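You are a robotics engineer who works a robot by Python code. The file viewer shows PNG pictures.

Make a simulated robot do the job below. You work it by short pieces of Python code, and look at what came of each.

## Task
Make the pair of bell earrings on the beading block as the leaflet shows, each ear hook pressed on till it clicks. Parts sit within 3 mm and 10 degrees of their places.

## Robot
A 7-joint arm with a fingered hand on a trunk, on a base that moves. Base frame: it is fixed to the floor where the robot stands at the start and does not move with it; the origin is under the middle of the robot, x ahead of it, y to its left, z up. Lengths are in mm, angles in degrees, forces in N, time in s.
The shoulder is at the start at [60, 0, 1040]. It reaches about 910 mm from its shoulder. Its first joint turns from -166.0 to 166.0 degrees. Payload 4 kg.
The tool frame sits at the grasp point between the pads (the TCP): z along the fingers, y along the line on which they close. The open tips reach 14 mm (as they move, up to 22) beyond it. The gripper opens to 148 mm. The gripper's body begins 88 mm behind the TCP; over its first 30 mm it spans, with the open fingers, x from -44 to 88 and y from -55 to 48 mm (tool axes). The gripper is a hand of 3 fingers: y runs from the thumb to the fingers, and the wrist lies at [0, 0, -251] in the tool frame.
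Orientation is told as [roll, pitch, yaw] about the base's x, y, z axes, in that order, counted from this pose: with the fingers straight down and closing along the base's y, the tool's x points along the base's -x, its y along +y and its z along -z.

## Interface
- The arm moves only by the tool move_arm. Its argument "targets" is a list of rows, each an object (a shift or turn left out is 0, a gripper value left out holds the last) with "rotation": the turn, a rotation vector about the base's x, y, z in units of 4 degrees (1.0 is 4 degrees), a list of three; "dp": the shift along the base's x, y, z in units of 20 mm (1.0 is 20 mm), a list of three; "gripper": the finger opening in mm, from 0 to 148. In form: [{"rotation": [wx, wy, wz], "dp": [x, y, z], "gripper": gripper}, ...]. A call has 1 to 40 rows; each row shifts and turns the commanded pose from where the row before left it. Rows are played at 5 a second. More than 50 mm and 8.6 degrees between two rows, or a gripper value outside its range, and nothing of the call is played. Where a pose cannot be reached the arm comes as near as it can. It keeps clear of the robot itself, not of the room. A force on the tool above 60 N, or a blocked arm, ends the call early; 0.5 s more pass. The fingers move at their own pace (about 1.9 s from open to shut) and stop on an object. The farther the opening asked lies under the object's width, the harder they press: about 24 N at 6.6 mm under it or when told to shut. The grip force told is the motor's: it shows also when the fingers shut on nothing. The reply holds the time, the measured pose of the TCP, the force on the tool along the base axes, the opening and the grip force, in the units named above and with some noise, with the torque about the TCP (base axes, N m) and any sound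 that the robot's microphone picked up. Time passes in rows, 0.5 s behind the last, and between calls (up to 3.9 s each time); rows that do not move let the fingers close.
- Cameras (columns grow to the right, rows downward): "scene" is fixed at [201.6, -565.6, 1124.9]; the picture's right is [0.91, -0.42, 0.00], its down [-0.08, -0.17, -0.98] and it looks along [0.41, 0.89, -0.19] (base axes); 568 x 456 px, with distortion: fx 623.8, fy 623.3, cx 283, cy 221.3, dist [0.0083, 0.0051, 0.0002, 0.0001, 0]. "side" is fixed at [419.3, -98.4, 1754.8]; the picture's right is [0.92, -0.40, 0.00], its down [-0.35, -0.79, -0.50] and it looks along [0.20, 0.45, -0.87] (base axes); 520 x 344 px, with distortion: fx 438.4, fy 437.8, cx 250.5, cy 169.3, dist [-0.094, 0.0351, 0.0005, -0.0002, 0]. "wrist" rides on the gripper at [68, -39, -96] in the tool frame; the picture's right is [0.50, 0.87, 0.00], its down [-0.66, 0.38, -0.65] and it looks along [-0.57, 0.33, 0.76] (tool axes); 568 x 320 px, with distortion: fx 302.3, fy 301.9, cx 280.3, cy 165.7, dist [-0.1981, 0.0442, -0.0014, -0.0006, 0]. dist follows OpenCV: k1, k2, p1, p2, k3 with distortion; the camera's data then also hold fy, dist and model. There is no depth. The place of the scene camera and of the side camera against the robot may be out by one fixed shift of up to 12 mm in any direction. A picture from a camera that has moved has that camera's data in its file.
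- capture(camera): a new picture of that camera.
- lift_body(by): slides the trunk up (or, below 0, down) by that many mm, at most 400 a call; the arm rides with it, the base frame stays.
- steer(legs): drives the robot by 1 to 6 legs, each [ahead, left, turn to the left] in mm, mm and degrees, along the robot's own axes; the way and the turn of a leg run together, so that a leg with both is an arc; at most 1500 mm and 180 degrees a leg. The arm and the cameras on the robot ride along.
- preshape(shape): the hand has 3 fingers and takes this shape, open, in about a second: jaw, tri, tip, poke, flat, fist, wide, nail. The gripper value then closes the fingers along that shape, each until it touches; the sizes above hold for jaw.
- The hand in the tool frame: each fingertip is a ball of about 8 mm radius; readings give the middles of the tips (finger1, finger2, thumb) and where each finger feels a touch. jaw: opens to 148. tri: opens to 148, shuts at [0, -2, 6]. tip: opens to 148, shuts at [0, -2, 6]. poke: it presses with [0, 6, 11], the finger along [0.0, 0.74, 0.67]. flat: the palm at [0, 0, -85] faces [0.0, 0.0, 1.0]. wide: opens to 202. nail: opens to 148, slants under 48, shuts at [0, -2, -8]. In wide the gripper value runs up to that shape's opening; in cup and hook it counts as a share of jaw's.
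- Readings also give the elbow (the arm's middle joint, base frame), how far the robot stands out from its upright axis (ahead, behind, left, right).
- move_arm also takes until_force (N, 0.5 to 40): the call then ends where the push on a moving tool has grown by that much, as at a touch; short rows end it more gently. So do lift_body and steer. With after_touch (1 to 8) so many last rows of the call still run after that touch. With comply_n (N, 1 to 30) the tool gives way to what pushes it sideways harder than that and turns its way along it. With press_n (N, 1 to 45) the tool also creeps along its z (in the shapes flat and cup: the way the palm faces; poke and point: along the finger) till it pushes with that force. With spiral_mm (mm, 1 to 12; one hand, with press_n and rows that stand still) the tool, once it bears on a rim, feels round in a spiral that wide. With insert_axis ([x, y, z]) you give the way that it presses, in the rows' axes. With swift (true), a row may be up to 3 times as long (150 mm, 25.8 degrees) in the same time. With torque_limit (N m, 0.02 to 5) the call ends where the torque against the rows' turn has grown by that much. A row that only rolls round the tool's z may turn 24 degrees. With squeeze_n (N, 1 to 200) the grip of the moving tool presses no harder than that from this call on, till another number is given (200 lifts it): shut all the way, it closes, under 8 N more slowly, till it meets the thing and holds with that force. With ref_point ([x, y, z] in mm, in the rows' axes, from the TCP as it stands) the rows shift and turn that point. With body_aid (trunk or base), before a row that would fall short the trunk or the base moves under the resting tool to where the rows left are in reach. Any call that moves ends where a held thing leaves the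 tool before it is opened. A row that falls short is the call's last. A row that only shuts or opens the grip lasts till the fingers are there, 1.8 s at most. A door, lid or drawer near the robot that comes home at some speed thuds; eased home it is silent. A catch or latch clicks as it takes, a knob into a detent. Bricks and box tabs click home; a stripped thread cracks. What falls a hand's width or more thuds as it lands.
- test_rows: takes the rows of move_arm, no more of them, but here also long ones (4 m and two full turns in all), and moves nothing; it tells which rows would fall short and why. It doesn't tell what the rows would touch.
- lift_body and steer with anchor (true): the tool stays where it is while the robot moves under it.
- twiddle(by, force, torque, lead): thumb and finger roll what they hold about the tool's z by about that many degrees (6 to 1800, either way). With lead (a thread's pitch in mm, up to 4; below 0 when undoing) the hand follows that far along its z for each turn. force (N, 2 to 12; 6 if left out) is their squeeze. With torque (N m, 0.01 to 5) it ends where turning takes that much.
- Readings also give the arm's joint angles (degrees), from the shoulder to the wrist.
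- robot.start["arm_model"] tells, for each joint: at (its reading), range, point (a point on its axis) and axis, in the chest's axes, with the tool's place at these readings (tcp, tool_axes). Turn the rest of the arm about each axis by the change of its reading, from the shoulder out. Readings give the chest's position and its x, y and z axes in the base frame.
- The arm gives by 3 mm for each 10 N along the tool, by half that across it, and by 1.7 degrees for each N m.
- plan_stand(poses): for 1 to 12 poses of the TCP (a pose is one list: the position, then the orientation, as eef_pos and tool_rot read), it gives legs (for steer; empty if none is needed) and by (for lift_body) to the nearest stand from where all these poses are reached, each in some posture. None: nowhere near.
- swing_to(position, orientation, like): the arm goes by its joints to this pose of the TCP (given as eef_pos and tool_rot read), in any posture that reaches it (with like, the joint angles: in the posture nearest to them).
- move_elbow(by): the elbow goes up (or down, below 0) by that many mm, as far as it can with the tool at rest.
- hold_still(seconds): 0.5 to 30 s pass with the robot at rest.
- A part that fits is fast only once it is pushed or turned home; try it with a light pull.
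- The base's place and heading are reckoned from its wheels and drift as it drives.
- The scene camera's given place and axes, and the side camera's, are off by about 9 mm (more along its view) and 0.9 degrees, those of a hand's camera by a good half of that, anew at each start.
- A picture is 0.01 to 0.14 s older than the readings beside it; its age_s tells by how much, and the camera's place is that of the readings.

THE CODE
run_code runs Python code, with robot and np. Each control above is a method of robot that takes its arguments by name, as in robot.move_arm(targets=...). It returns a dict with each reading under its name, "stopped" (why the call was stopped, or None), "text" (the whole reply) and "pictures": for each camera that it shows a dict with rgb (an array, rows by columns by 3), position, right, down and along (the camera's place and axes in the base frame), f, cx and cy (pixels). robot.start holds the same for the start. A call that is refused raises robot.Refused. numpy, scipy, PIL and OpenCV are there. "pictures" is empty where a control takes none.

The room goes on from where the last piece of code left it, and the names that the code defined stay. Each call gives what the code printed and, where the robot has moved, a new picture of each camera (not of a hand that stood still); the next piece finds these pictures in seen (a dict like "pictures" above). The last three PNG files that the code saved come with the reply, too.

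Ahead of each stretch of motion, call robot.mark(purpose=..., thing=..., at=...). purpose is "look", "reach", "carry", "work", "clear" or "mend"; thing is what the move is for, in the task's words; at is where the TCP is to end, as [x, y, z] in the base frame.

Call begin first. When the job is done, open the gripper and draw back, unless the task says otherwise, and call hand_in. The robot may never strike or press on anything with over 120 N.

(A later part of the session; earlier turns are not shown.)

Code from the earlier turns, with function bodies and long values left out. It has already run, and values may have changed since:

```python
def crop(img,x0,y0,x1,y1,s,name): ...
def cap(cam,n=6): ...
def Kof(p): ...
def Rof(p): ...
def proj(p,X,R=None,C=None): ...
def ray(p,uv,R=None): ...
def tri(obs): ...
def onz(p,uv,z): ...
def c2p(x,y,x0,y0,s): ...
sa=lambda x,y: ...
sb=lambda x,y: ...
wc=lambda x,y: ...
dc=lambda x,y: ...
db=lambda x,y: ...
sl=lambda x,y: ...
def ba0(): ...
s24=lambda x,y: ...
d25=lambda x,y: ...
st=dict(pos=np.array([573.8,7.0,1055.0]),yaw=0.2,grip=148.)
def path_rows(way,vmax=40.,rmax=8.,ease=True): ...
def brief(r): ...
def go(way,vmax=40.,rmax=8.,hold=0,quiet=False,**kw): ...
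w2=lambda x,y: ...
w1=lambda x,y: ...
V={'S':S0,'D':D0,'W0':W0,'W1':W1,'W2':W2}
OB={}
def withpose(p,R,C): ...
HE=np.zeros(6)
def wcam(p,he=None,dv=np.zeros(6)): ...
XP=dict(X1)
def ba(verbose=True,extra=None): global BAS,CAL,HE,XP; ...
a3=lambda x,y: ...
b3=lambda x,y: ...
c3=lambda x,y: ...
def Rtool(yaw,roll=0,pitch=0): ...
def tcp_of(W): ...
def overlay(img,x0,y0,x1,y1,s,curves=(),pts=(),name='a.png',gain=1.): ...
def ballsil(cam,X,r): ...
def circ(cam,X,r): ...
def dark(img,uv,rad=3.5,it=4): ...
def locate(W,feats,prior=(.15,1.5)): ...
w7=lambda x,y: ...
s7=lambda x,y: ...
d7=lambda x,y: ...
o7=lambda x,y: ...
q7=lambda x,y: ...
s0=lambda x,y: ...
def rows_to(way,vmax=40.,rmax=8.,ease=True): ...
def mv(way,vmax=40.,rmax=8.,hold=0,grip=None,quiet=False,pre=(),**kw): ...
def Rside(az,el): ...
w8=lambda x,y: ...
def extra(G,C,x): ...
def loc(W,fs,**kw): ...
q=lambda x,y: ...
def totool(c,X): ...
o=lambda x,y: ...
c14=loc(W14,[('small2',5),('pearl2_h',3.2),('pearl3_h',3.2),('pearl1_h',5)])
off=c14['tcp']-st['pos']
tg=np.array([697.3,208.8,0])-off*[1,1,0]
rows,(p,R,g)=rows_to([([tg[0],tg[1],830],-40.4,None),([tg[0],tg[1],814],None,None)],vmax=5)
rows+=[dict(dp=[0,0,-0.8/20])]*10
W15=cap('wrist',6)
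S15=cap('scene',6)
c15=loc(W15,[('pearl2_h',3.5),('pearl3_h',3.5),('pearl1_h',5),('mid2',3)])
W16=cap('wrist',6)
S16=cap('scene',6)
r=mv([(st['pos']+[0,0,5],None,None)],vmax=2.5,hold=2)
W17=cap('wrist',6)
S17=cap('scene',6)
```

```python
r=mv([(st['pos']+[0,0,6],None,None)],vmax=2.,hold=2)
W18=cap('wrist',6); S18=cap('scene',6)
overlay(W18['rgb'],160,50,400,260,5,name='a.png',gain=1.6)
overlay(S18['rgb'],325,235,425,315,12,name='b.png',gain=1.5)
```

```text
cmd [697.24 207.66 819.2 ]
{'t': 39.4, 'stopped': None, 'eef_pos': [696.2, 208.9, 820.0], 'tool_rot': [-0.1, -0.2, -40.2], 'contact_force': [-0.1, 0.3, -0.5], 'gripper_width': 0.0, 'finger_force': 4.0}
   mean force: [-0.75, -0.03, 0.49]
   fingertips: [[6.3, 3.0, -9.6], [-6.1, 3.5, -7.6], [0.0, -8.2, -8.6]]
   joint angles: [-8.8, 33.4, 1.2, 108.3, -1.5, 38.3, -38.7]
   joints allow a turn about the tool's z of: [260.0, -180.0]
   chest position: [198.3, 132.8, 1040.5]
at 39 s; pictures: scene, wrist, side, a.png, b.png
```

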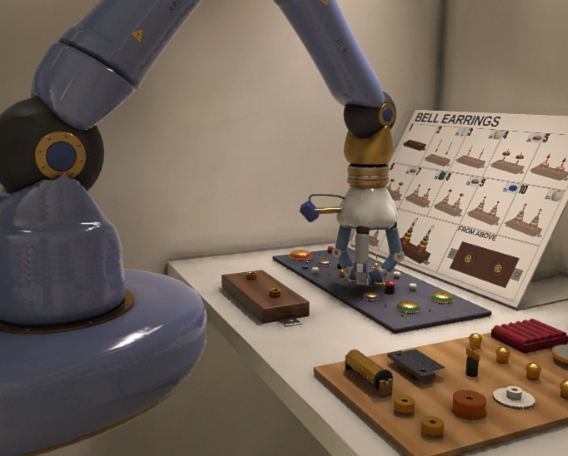

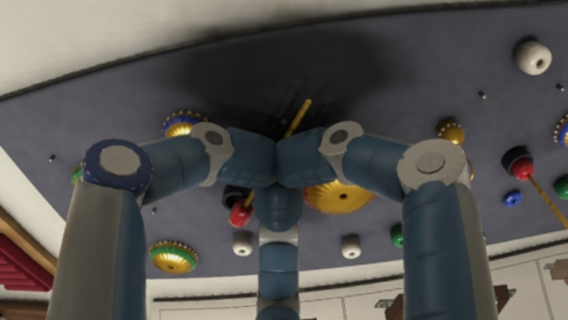

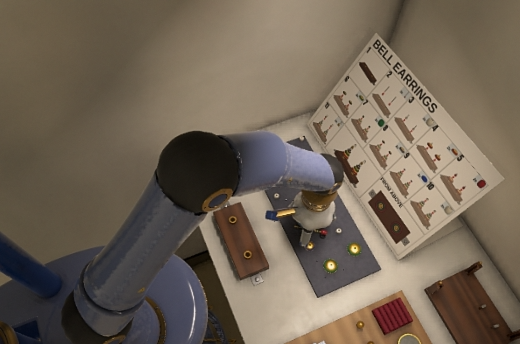

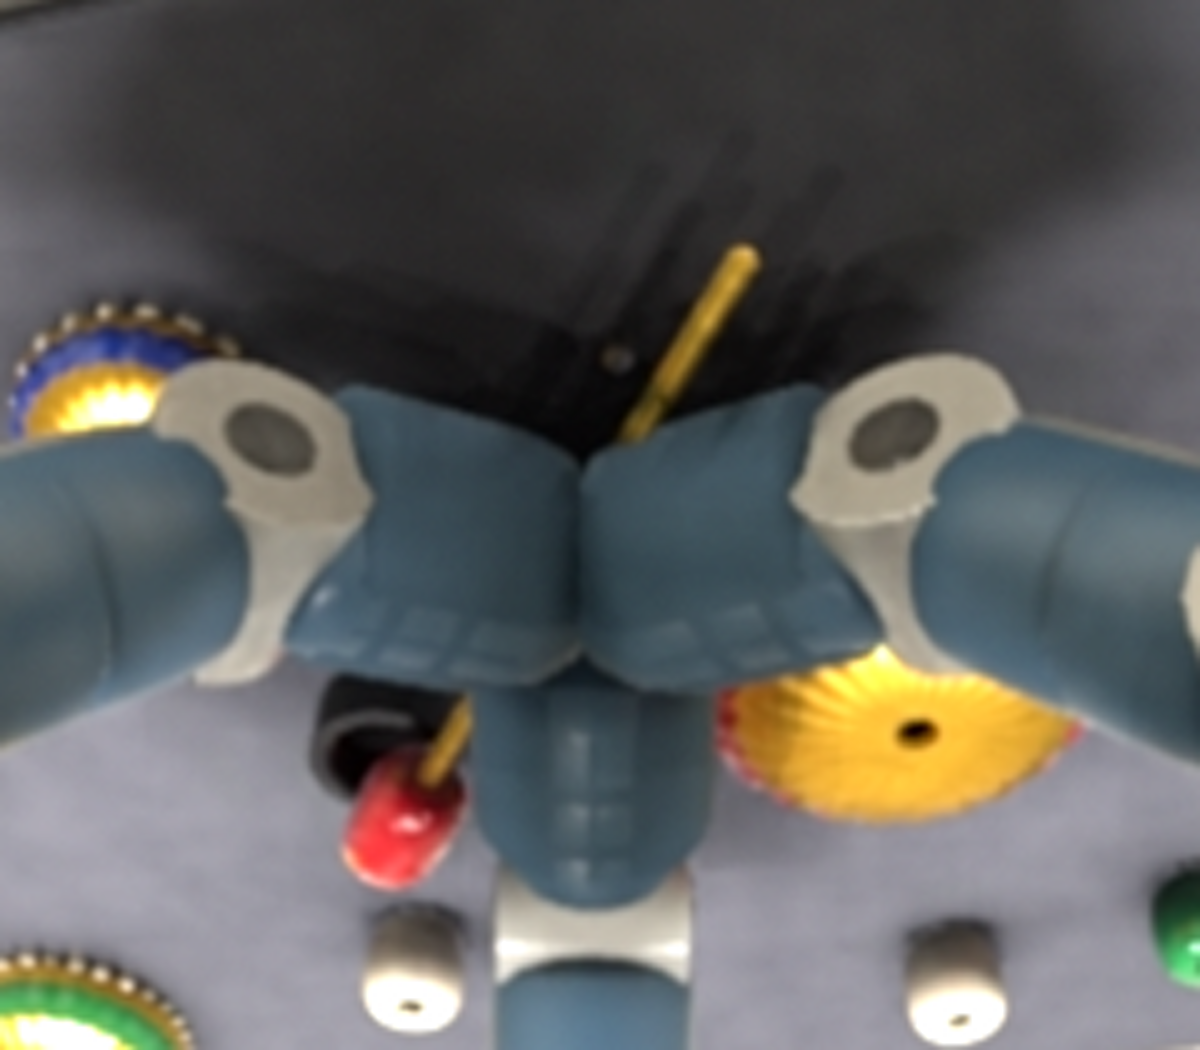

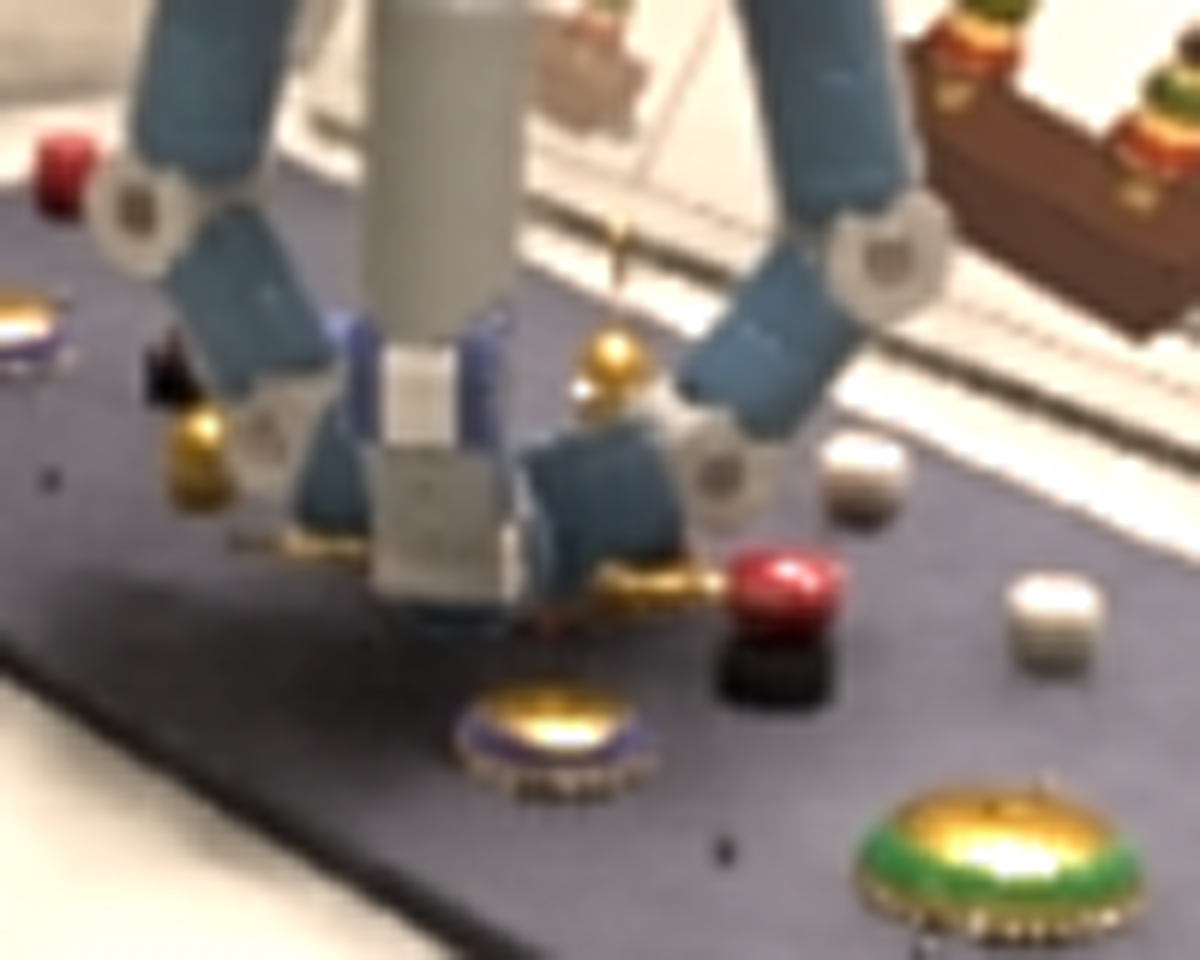

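```python
o=lambda x,y:c2p(x,y,160,50,5)
c18=loc(W18,[('pearl2_h',3.5),('pearl3_h',3.5),('pearl1_h',5),('mid2',3)]); print(c18['tcp'],c18['res'])
for n,cc,a,b in [('tip',c18,o(743,256),q(234,541)),('head',c18,o(405,815),q(786,592))]:
    X,e=tri([(cc,a),(CAL['S'],b)]); print(n,X.round(1),totool(cc,X).round(1),e)
r=robot.move_arm(targets=[dict(dp=[0,0,0])]*4,squeeze_n=7); brief(r); st['r']=r
W19=cap('wrist',6); S19=cap('scene',6)
overlay(W19['rgb'],160,50,400,260,5,name='a.png',gain=1.6)
overlay(S19['rgb'],325,235,425,315,12,name='b.png',gain=1.5)
```

```text
[696.851 208.465 820.072] {'pearl2_h': array([-0.  ,  0.22]), 'pearl3_h': array([ 0.22, -0.06]), 'pearl1_h': array([-0.05,  0.01]), 'mid2': array([-0.11, -0.17])}
tip [669.7 224.5 826.9] [31.1 -5.3 -6.9] [array([-0.1,  0.6]), array([-0.1,  0.1])]
head [726.  185.2 823.8] [-37.3   1.   -3.6] [array([-0. ,  0.6]), array([-0.1,  0.2])]
{'t': 40.3, 'stopped': None, 'eef_pos': [696.2, 208.9, 820.0], 'tool_rot': [-0.1, -0.2, -40.2], 'contact_force': [0.2, 1.0, 0.6], 'gripper_width': 0.0, 'finger_force': 4.5}
   mean force: [-0.02, 0.16, -0.42]
   fingertips: [[6.3, 3.0, -9.6], [-6.1, 3.5, -7.6], [0.0, -8.2, -8.6]]
   joint angles: [-8.8, 33.4, 1.2, 108.3, -1.5, 38.3, -38.7]
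   joints allow a turn about the tool's z of: [260.0, -180.0]
   chest position: [198.3, 132.8, 1040.5]
at 40 s; pictures: scene, wrist, side, a.png, b.png
```

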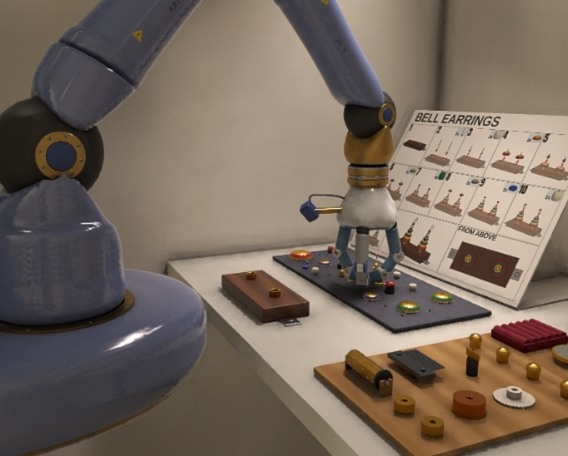

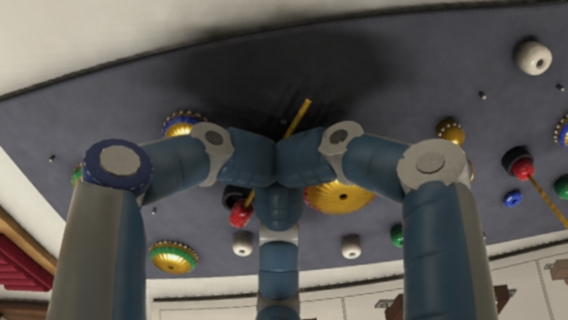

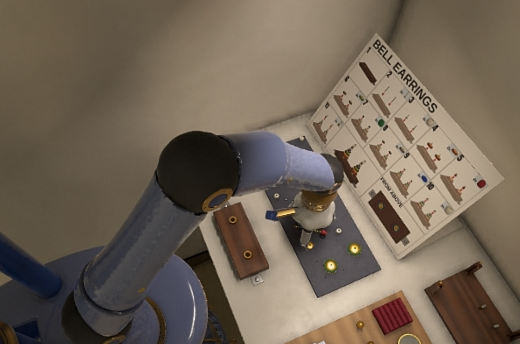

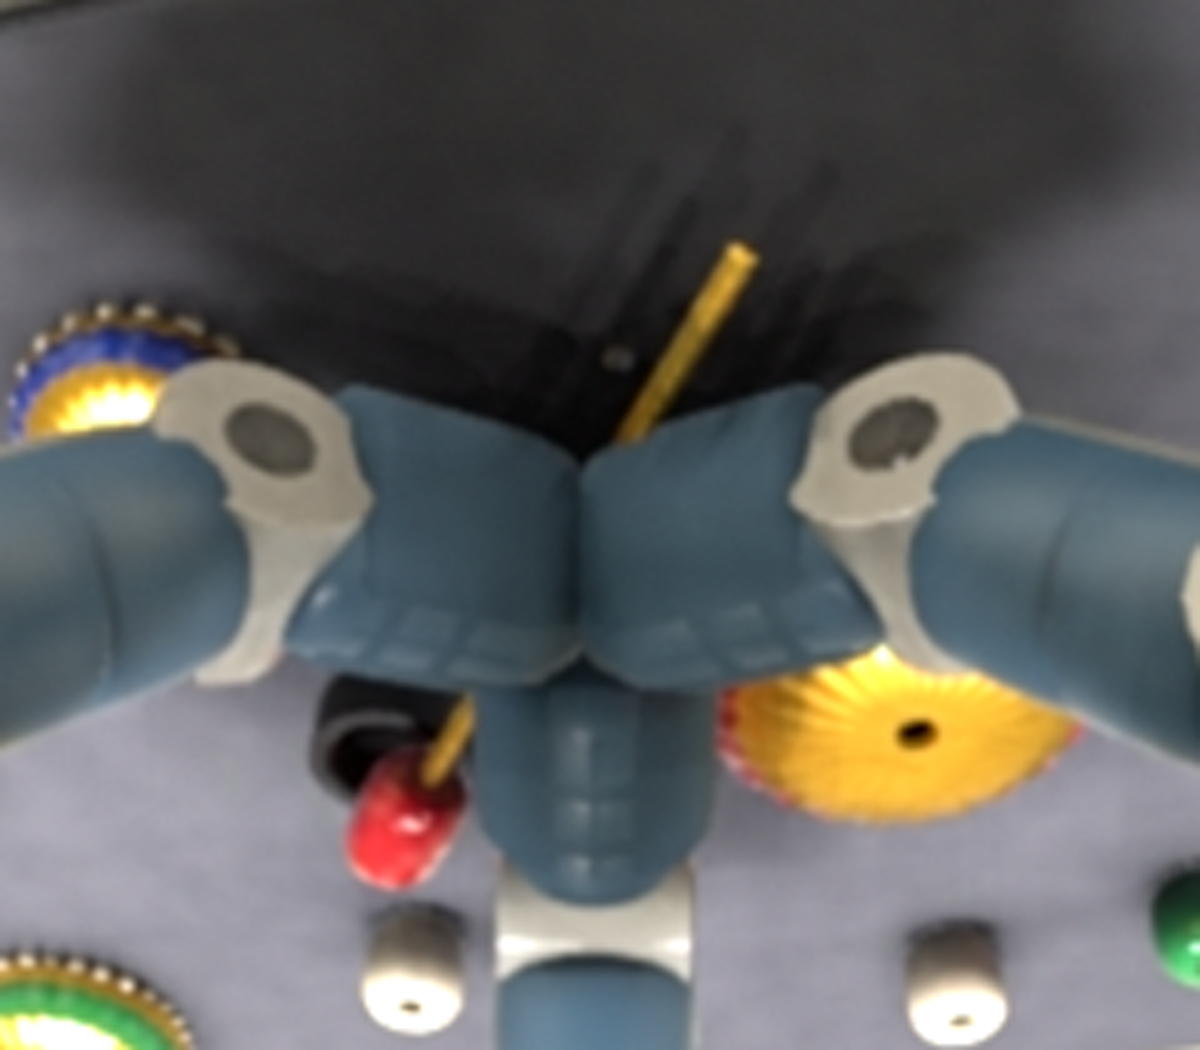

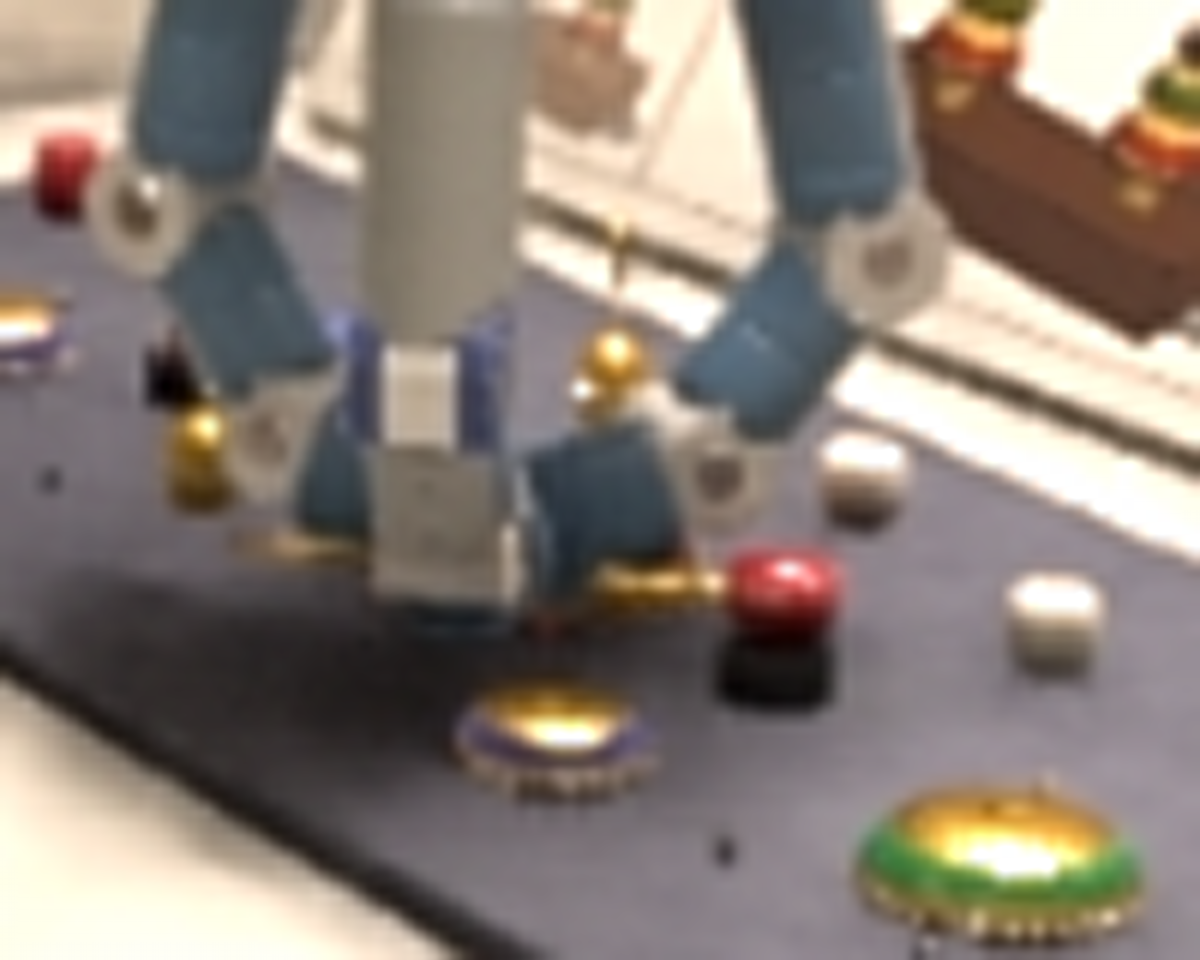

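```python
r=robot.move_arm(targets=[dict(gripper=0)]*3,squeeze_n=8); brief(r); st['r']=r
W19=cap('wrist',6); S19=cap('scene',6)
overlay(W19['rgb'],160,50,400,260,5,name='a.png',gain=1.6)
overlay(S19['rgb'],325,235,425,315,12,name='b.png',gain=1.5)
```

```text
{'t': 41.0, 'stopped': None, 'eef_pos': [696.2, 208.9, 820.0], 'tool_rot': [-0.1, -0.2, -40.2], 'contact_force': [0.1, 0.3, -0.4], 'gripper_width': 0.0, 'finger_force': 5.2}
   mean force: [0.04, 0.08, -0.04]
   fingertips: [[6.3, 3.0, -9.6], [-6.1, 3.5, -7.6], [0.0, -8.2, -8.6]]
   joint angles: [-8.8, 33.4, 1.2, 108.3, -1.5, 38.3, -38.7]
   joints allow a turn about the tool's z of: [260.0, -180.0]
   chest position: [198.3, 132.8, 1040.5]
at 41 s; pictures: scene, wrist, side, a.png, b.png
```

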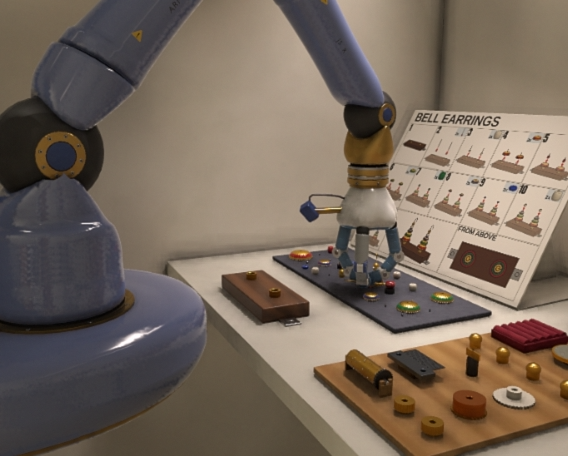

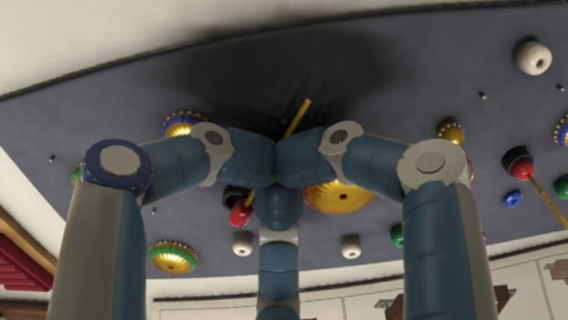

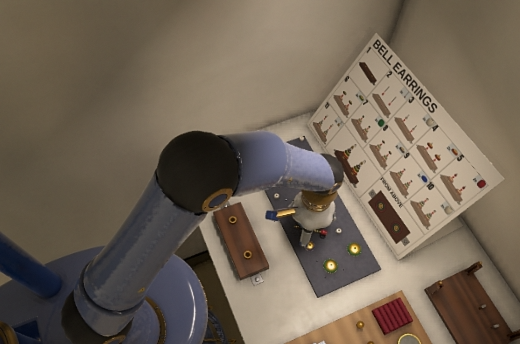

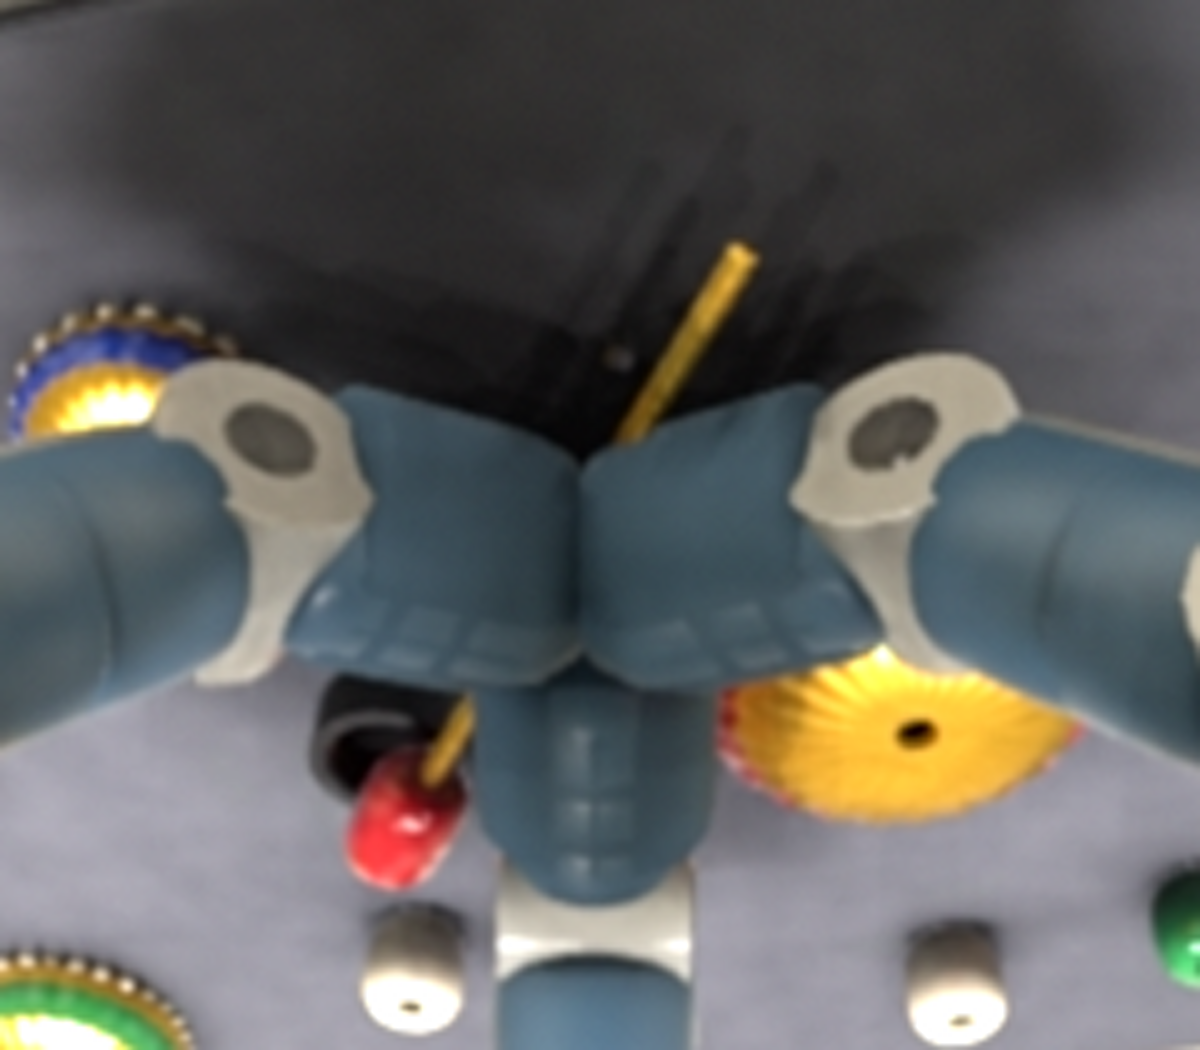

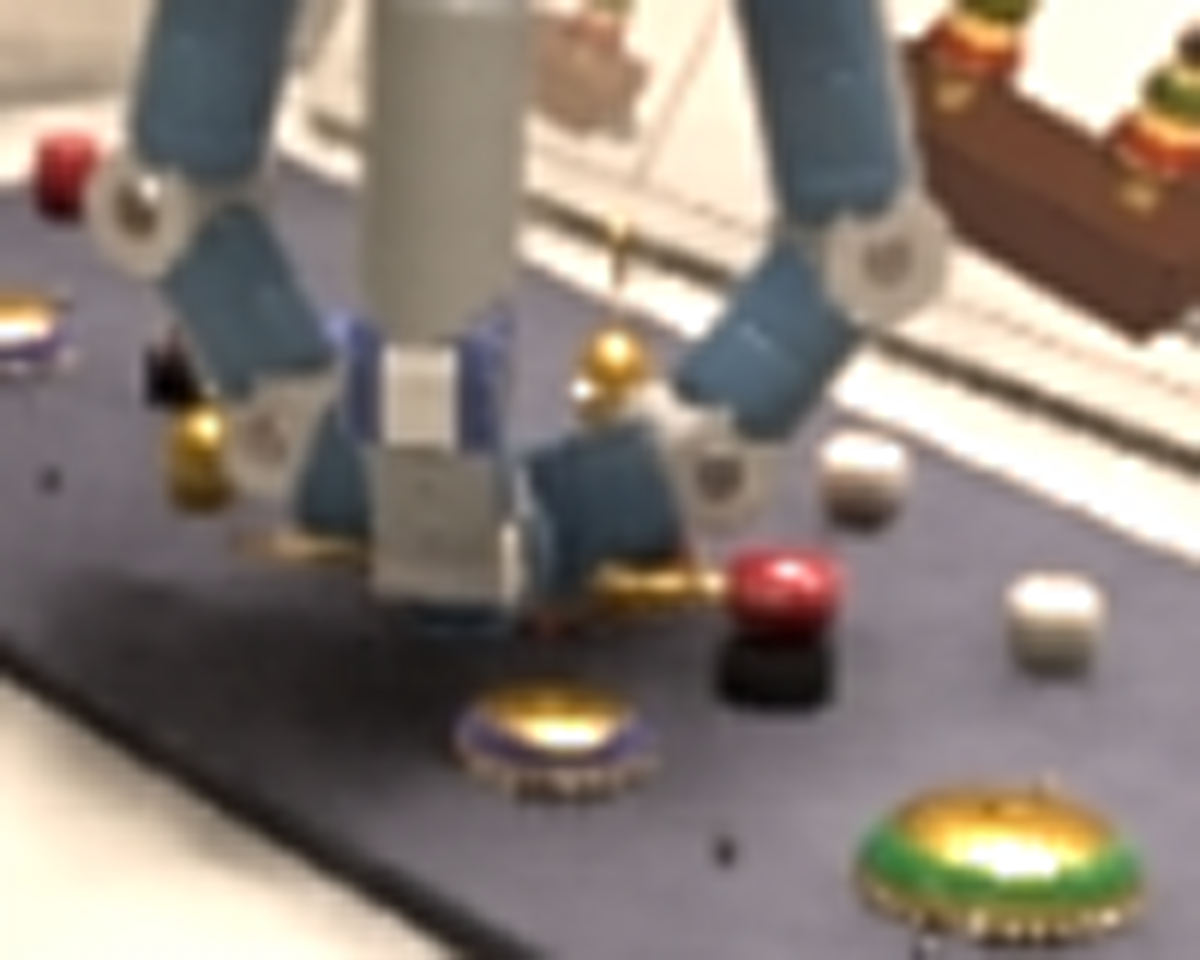

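```python
off=c18['tcp']-st['pos']; h_t=np.array([-37.3,1,-3.6]); a_t=np.array([68.4,-6.3,-3.3]); a_t/=np.linalg.norm(a_t)
mouth=np.array([723.2,182.8,818.6])
way=[]
for el,az,w in [(86,139.6,0),(72,131,.33),(55,118,.7),(38,105,1)]:
    R=Rside(az,el); H=(1-w)*np.array([725.5,185,829.5])+w*(mouth+13*(Rside(105,38)@a_t))
    way.append((H-R@h_t-off,R,None))
robot.mark(purpose='mend',thing='tipped head pin',at=list(way[-1][0]))
print(robot.test_rows(targets=rows_to(way,6,5)[0])['text'])
r=mv(way,vmax=6,rmax=5,hold=2)
W20=cap('wrist',6); S20=cap('scene',6)
overlay(W20['rgb'],160,50,400,260,5,name='a.png',gain=1.6)
overlay(S20['rgb'],325,215,455,315,10,name='b.png',gain=1.5)
```

```text
every row is in reach
fingertips at the last pose, as now bent (base frame): [[716.0, 212.0, 866.0], [719.0, 206.0, 856.0], [706.0, 206.0, 861.0]]
cmd [712.86 213.56 855.48]
{'t': 44.5, 'stopped': None, 'eef_pos': [714.2, 214.7, 854.5], 'tool_rot': [0.2, 51.6, -74.7], 'contact_force': [0.3, 0.5, 1.0], 'gripper_width': 0.0, 'finger_force': 5.7}
   mean force: [0.2, 0.12, 0.49]
   fingertips: [[6.9, 3.2, -8.9], [-6.1, 2.6, -7.3], [-0.5, -7.1, -9.1]]
   touch: [-, -, [0.5, -3.2, -1.9]]
   joint angles: [22.3, 50.1, 14.5, 90.0, 36.4, 71.0, -47.1]
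   joints allow a turn about the tool's z of: [230.0, -190.0]
   chest position: [198.3, 132.8, 1040.5]
at 45 s; pictures: scene, wrist, side, a.png, b.png
```

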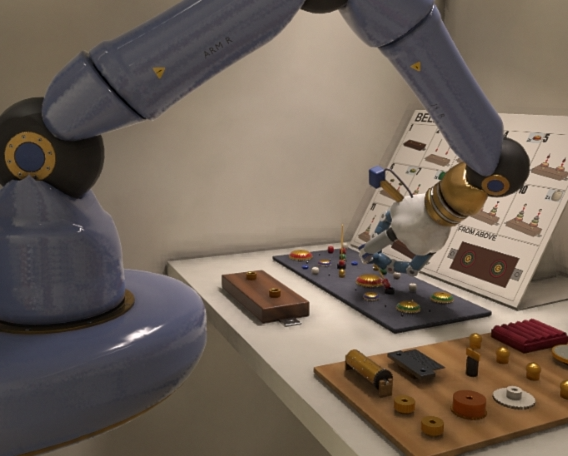

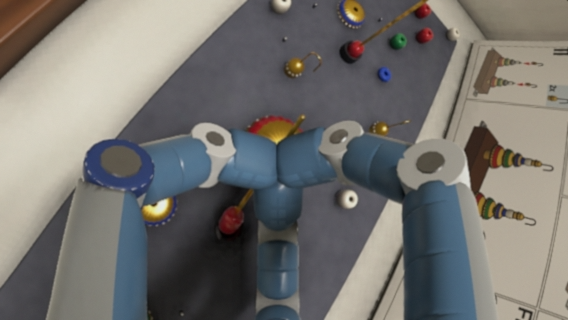

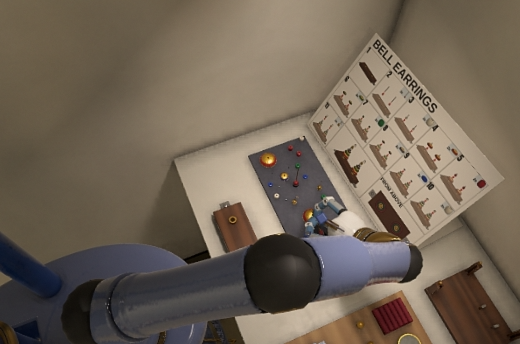

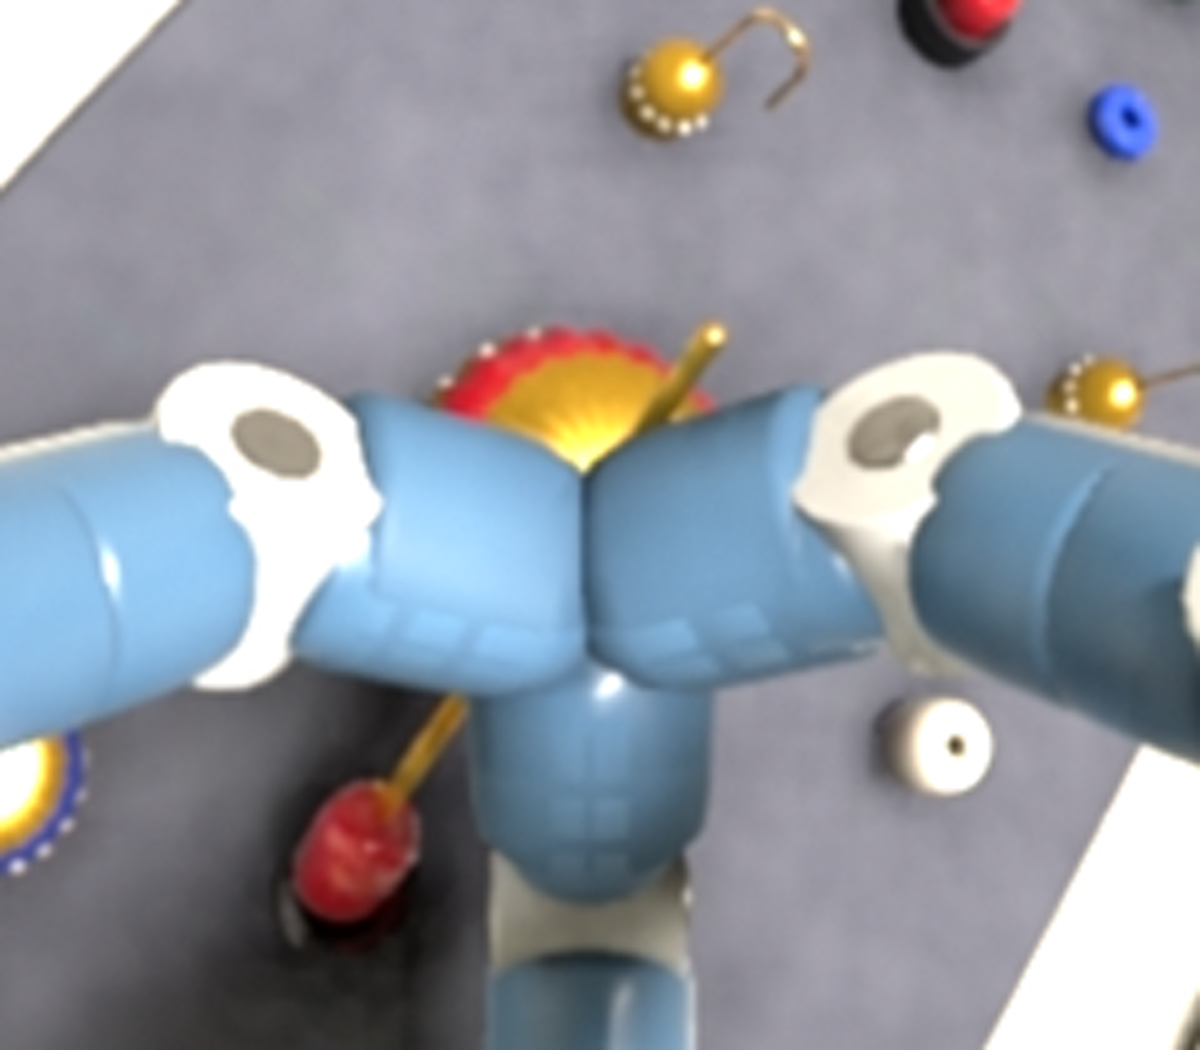

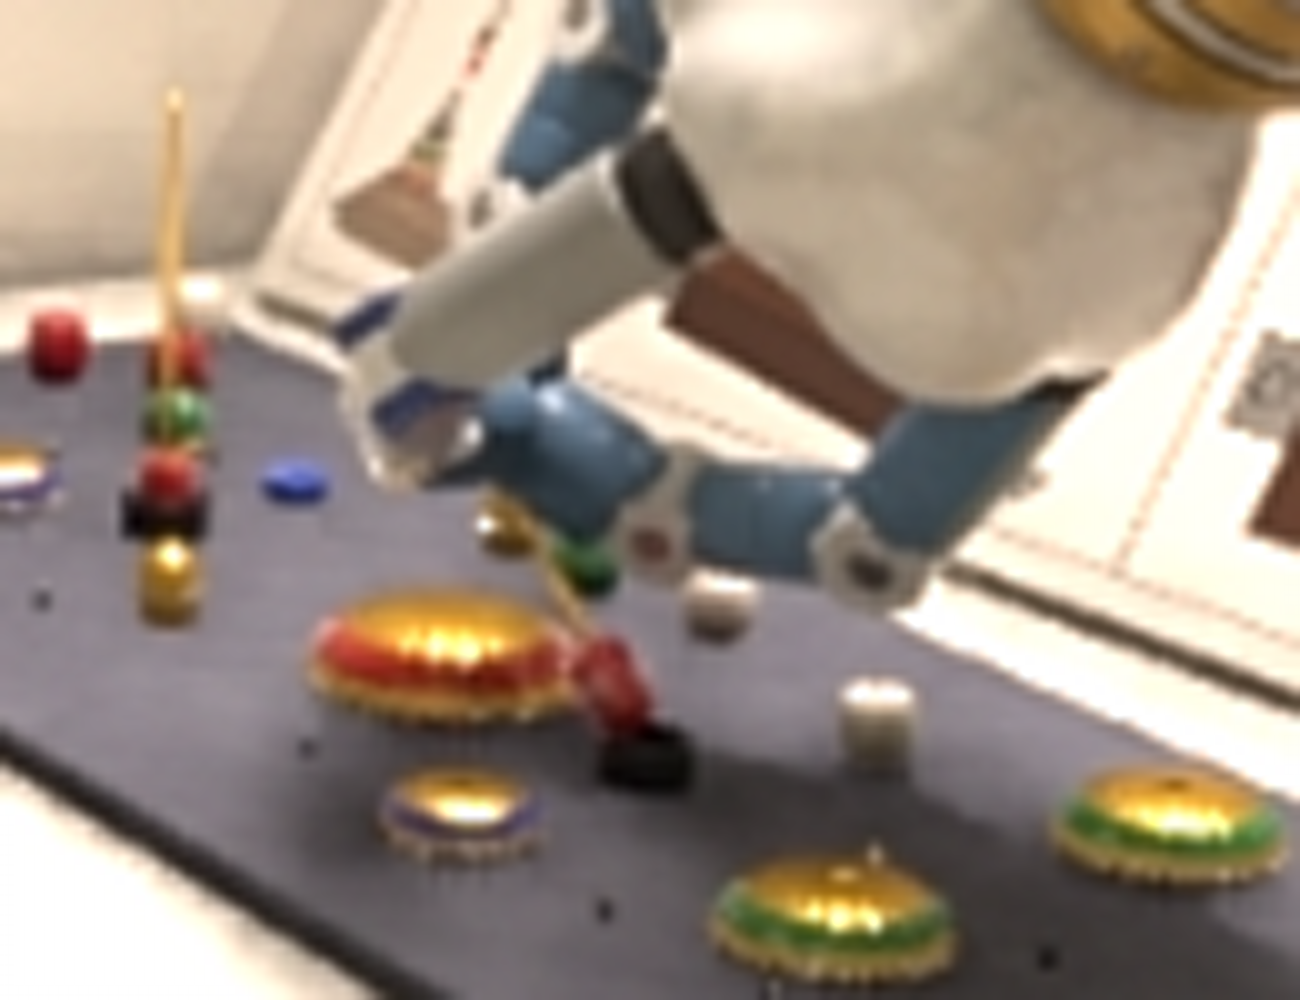

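```python
c=wcam(W20)
print({k:proj(c,XP[k])[0].round(1) for k in ('pearl3_h','pearl1_h','small1','small2','green1','blue2','pinL')})
c20=loc(W20,[('pearl3_h',4),('small1',3.2),('pearl1_h',4)]); print(c20['tcp'],c20['res'])
q=lambda x,y:c2p(x,y,325,215,10)
Hh,e=tri([(c20,o(356,851)),(CAL['S'],q(612,686))]); print('head',Hh.round(1),totool(c20,Hh).round(1),e)
def onsphere(c,uv,C0,L):
    d=ray(c,uv)[0]; oc=c['position']-C0; b=oc@d; disc=b*b-(oc@oc-L*L); return [c['position']+(-b+s*np.sqrt(max(disc,0)))*d for s in(-1,1)]
for X in onsphere(c20,o(713,334),Hh,68.3): print('tip',X.round(1),totool(c20,X).round(1),(X-Hh)/68.3)
Tp=onsphere(c20,o(713,334),Hh,68.3)[0]
overlay(S20['rgb'],355,245,415,305,16,[(proj(CAL['S'],np.array([Hh,Tp])),(0,255,0)),(circ(CAL['S'],mouth,7),(255,255,0)),(circ(CAL['S'],mouth,5.6),(255,255,0))],name='b.png',gain=1.5)
overlay(W20['rgb'],195,180,275,260,12,[(proj(c20,np.array([Hh,Tp])),(0,255,0)),(circ(c20,mouth,7),(255,255,0)),(circ(c20,mouth,5.6),(255,255,0))],name='a.png',gain=2.5)
```

```text
{'pearl3_h': array([352.8, 195.2]), 'pearl1_h': array([285.5,  -4.4]), 'small1': array([357.2,   6. ]), 'small2': array([155.1, 195.6]), 'green1': array([399.4,  38.3]), 'blue2': array([385.7,  70.9]), 'pinL': array([357.1,  45.1])}
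Traceback (most recent call last):
  File "code38", line 4, in <module>
    c20=loc(W20,[('pearl3_h',4),('small1',3.2),('pearl1_h',4)]); print(c20['tcp'],c20['res'])
  File "code25", line 3, in loc
    c=wcam(W); F={k:(dark(W['f32'],proj(c,XP[k])[0],rad),.25) for k,rad in fs}
                     ~~~~^^^^^^^^^^^^^^^^^^^^^^^^^^^^^^^
  File "code14", line 10, in dark
    w=np.clip(1-p/bg,0,1); w=np.clip(w-0.35*w[d<=rad].max(),0,None)*(d<=rad)
                                            ~~~~~~~~~~~~~^^
ValueError: zero-size array to reduction operation maximum which has no identity
at 45 s; pictures: none, as the robot has not moved
```

```python
overlay(W20['rgb'],260,0,470,145,6,name='a.png',gain=1.2)
overlay(W20['rgb'],120,170,380,260,5,name='b.png',gain=1.2)
```

```text
at 45 s; pictures: a.png, b.png
```

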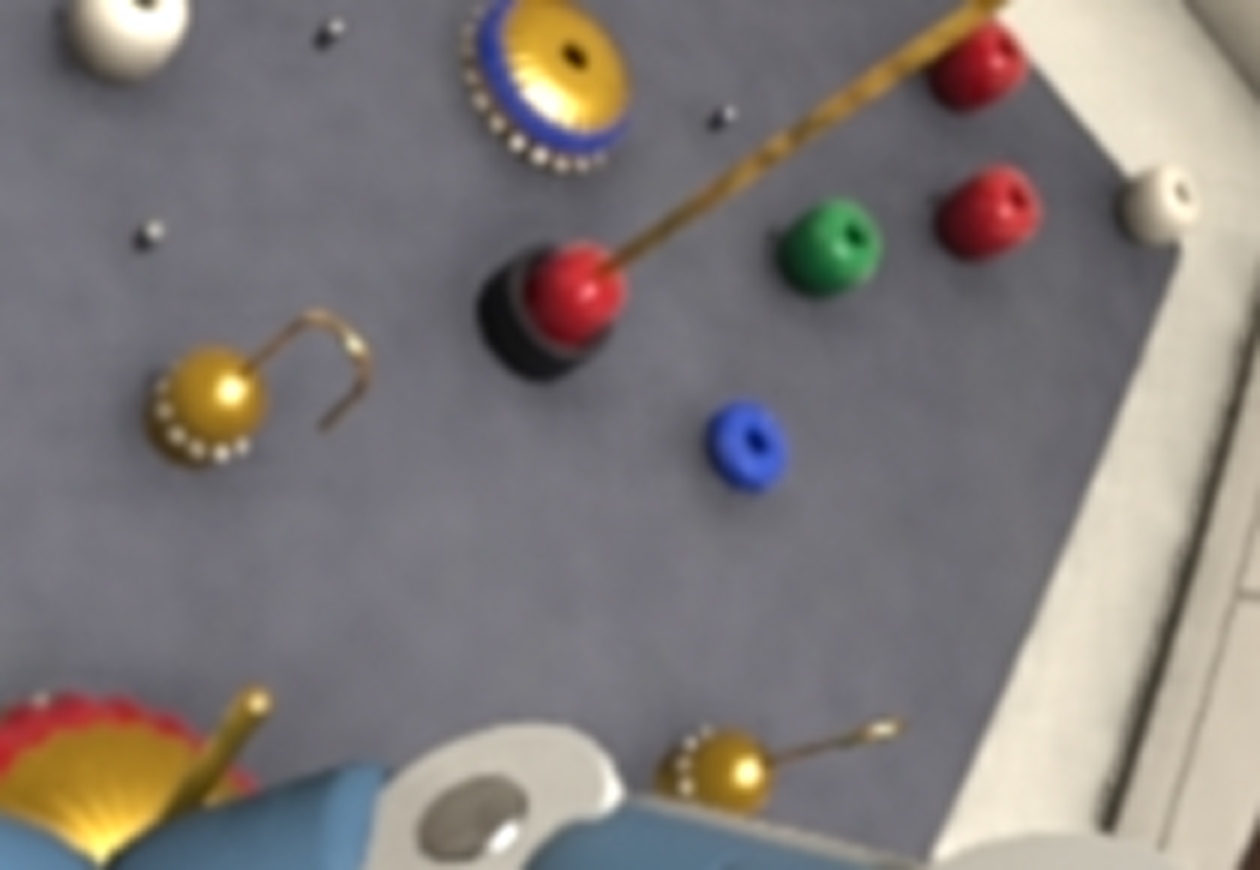

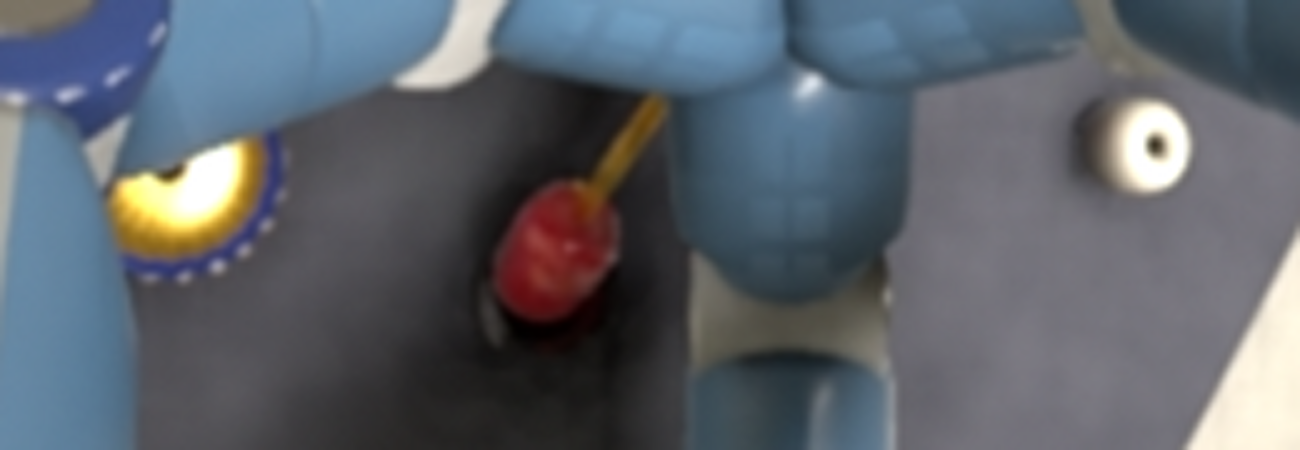

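```python
V['W20']=W20
a=lambda x,y:c2p(x,y,260,0,6); b=lambda x,y:c2p(x,y,120,170,5)
for k,uv,rad in [('small1',a(574,56),3.5),('pearl3_h',b(1156,145),3.5)]: OB[(k,'W20')]=(dark(W20['f32'],uv,rad),.25)
for k,uv in dict(green1=a(830,247),blue2=a(747,446),red2=a(988,213),red1=a(977,66),pearl4=a(1159,206),pinL=a(576,295),hook1=a(206,406)).items(): OB[(k,'W20')]=(uv,.5)
OB[('hook1','W8')]=(OB[('hook1','W8')][0],1.5)
XP0=dict(XP); HE0=HE.copy()
ba(extra=None)
```

```text
rms 0.5701607453883577 HE [-0.159 -0.085  0.109] [ 1.136 -0.768 -0.749] sd [0.07  0.099 0.169] [0.463 0.479 0.957]
S [-0.857  0.545  0.144] [ 10.033   3.98  -18.839]
D [0.433 0.043 0.723] [9.341 1.123 1.316]
W0 [0.035 0.096 0.242] [6.085 2.321 2.398]
W1 [-0.055  0.039 -0.006] [-0.094  0.024 -0.086]
W2 [-0.015  0.006  0.026] [-0.432 -0.199 -0.024]
W3 [0.122 0.01  0.079] [-0.242  0.185  0.715]
W4 [ 0.022 -0.015 -0.028] [ 0.302  0.855 -0.124]
W5 [-0.036 -0.039 -0.061] [ 1.43  -0.696 -0.144]
W8 [ 0.001  0.004 -0.026] [ 0.2   -0.038 -0.648]
W7 [0.004 0.023 0.024] [-0.588 -0.03   0.325]
W20 [ 0.004  0.004 -0.02 ] [ 0.013 -0.008  0.057]
bigL [690.5 418.3 821.8] [0.7 1.1 1. ]
bigR [718.1 233.3 821.8] [0.4 0.6 1. ]
blkBL [579.4 330.5 822.9] [0.6 0.8 1. ]
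blkBR [578.1 161.4 822.8] [0.6 0.8 1. ]
blkFL [511.  331.4 822.8] [0.7 1.  1. ]
blkFR [511.  161.2 822.8] [0.7 1.  1. ]
blue1 [666.5 350.5 811.6] [0.9 1.2 1.1]
blue2 [755.3 337.4 811.6] [0.6 0.9 1. ]
green1 [750.4 371.2 814.7] [0.7 1.  1. ]
green2 [769.3 268.2 814.7] [0.6 0.8 1. ]
green2_h [769.3 268.2 819.2] [0.6 0.8 1.2]
hook1 [699.6 283.9 814.5] [0.4 0.7 1.1]
hook2 [771.8 294.6 814.5] [0.8 0.9 1.1]
lyHead [722.8 183.3 820.9] [0.6 0.5 1. ]
lyTip [668.4 225.2 811.8] [0.4 0.5 0.9]
matBR [807.3  60.5 806.6] [1.8 1.5 1.2]
matFL [649.7 451.2 806.6] [2.1 3.1 1.2]
matFR [648.8  61.2 806.6] [0.8 1.  1.2]
mid1 [705.8 111.3 818.9] [0.6 0.5 1. ]
mid2 [773.9 124.6 818.8] [0.5 0.5 1. ]
pearl1 [666.9 314.9 815. ] [0.5 0.6 0.9]
pearl1_h [667.  314.9 819.2] [0.5 0.6 0.9]
pearl2 [760.6 176.3 815. ] [0.4 0.5 0.9]
pearl2_h [760.6 176.4 819.2] [0.4 0.5 0.9]
pearl3 [774.9 238.8 815. ] [0.4 0.5 0.9]
pearl3_h [774.9 238.7 819.2] [0.4 0.5 0.9]
pearl4 [796.4 441.4 815. ] [0.9 1.2 1. ]
pinL [724.2 327.9 818.3] [0.5 0.8 1. ]
pinLtop [724.1 328.2 884.6] [0.6 0.9 1. ]
pinR [723.3 182.9 818.3] [0.5 0.5 1. ]
pinRtop [723.6 183.4 884.7] [0.4 0.5 1. ]
red1 [756.2 424.9 815.7] [0.8 1.3 1.1]
red2 [768.7 401.8 815.8] [0.8 1.2 1.1]
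small1 [707.9 358.7 816.7] [0.5 0.7 0.9]
small2 [683.7 172.9 816.7] [0.4 0.4 0.9]
sockL [545.2 291.6 832.4] [0.6 0.8 1. ]
sockR [544.4 201.4 832.4] [0.5 0.7 1. ]
  res blkFR S [ 1.1 -0.2]
  res green2_h W2 [-0.  1.]
  res hook1 W8 [-1.   1.2]
  res lyHead W7 [-1.2  2.3]
at 45 s; pictures: none, as the robot has not moved
```

```python
def fromBA(v):
    c=CAL[v]; W=V[v]; c['tcp']=tcp_of(W)[0]+BAS.x[6+6*list(V).index(v)+3:][:3]; c['Rt']=tcp_of(W)[1]; return c
c20=fromBA('W20'); print(c20['tcp'],st['pos'])
mouth=np.array([723.2,182.9,815.6])
q=lambda x,y:c2p(x,y,325,215,10)
Hh,e=tri([(c20,o(356,851)),(CAL['S'],q(612,686))]); print('head',Hh.round(1),totool(c20,Hh).round(1),e)
def onsphere(c,uv,C0,L):
    d=ray(c,uv)[0]; oc=c['position']-C0; b=oc@d; disc=b*b-(oc@oc-L*L); return [c['position']+(-b+s*np.sqrt(max(disc,0)))*d for s in(-1,1)]
for X in onsphere(c20,o(713,334),Hh,68.3): print('tip',X.round(1),totool(c20,X).round(1),(X-Hh)/68.3)
Tp=onsphere(c20,o(713,334),Hh,68.3)[0]
overlay(S20['rgb'],355,245,415,305,16,[(proj(CAL['S'],np.array([Hh,Tp])),(0,255,0)),(circ(CAL['S'],mouth,7),(255,255,0)),(circ(CAL['S'],mouth,5.6),(255,255,0))],name='b.png',gain=1.5)
overlay(W20['rgb'],195,180,275,260,12,[(proj(c20,np.array([Hh,Tp])),(0,255,0)),(circ(c20,mouth,7),(255,255,0)),(circ(c20,mouth,5.6),(255,255,0))],name='a.png',gain=2.5)
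```

```text
[713.217 214.351 856.641] [712.858 213.56  855.477]
head [719.7 186.9 822.5] [-44.3  -1.1  -0.8] [array([0. , 0.1]), array([-0.,  0.])]
tip [706.7 226.5 876.6] [24.  -3.  -1.9] [-0.189  0.581  0.792]
tip [718.9 255.1 826. ] [-0.5 16.1 48.7] [-0.011  0.999  0.05 ]
at 45 s; pictures: b.png, a.png
```

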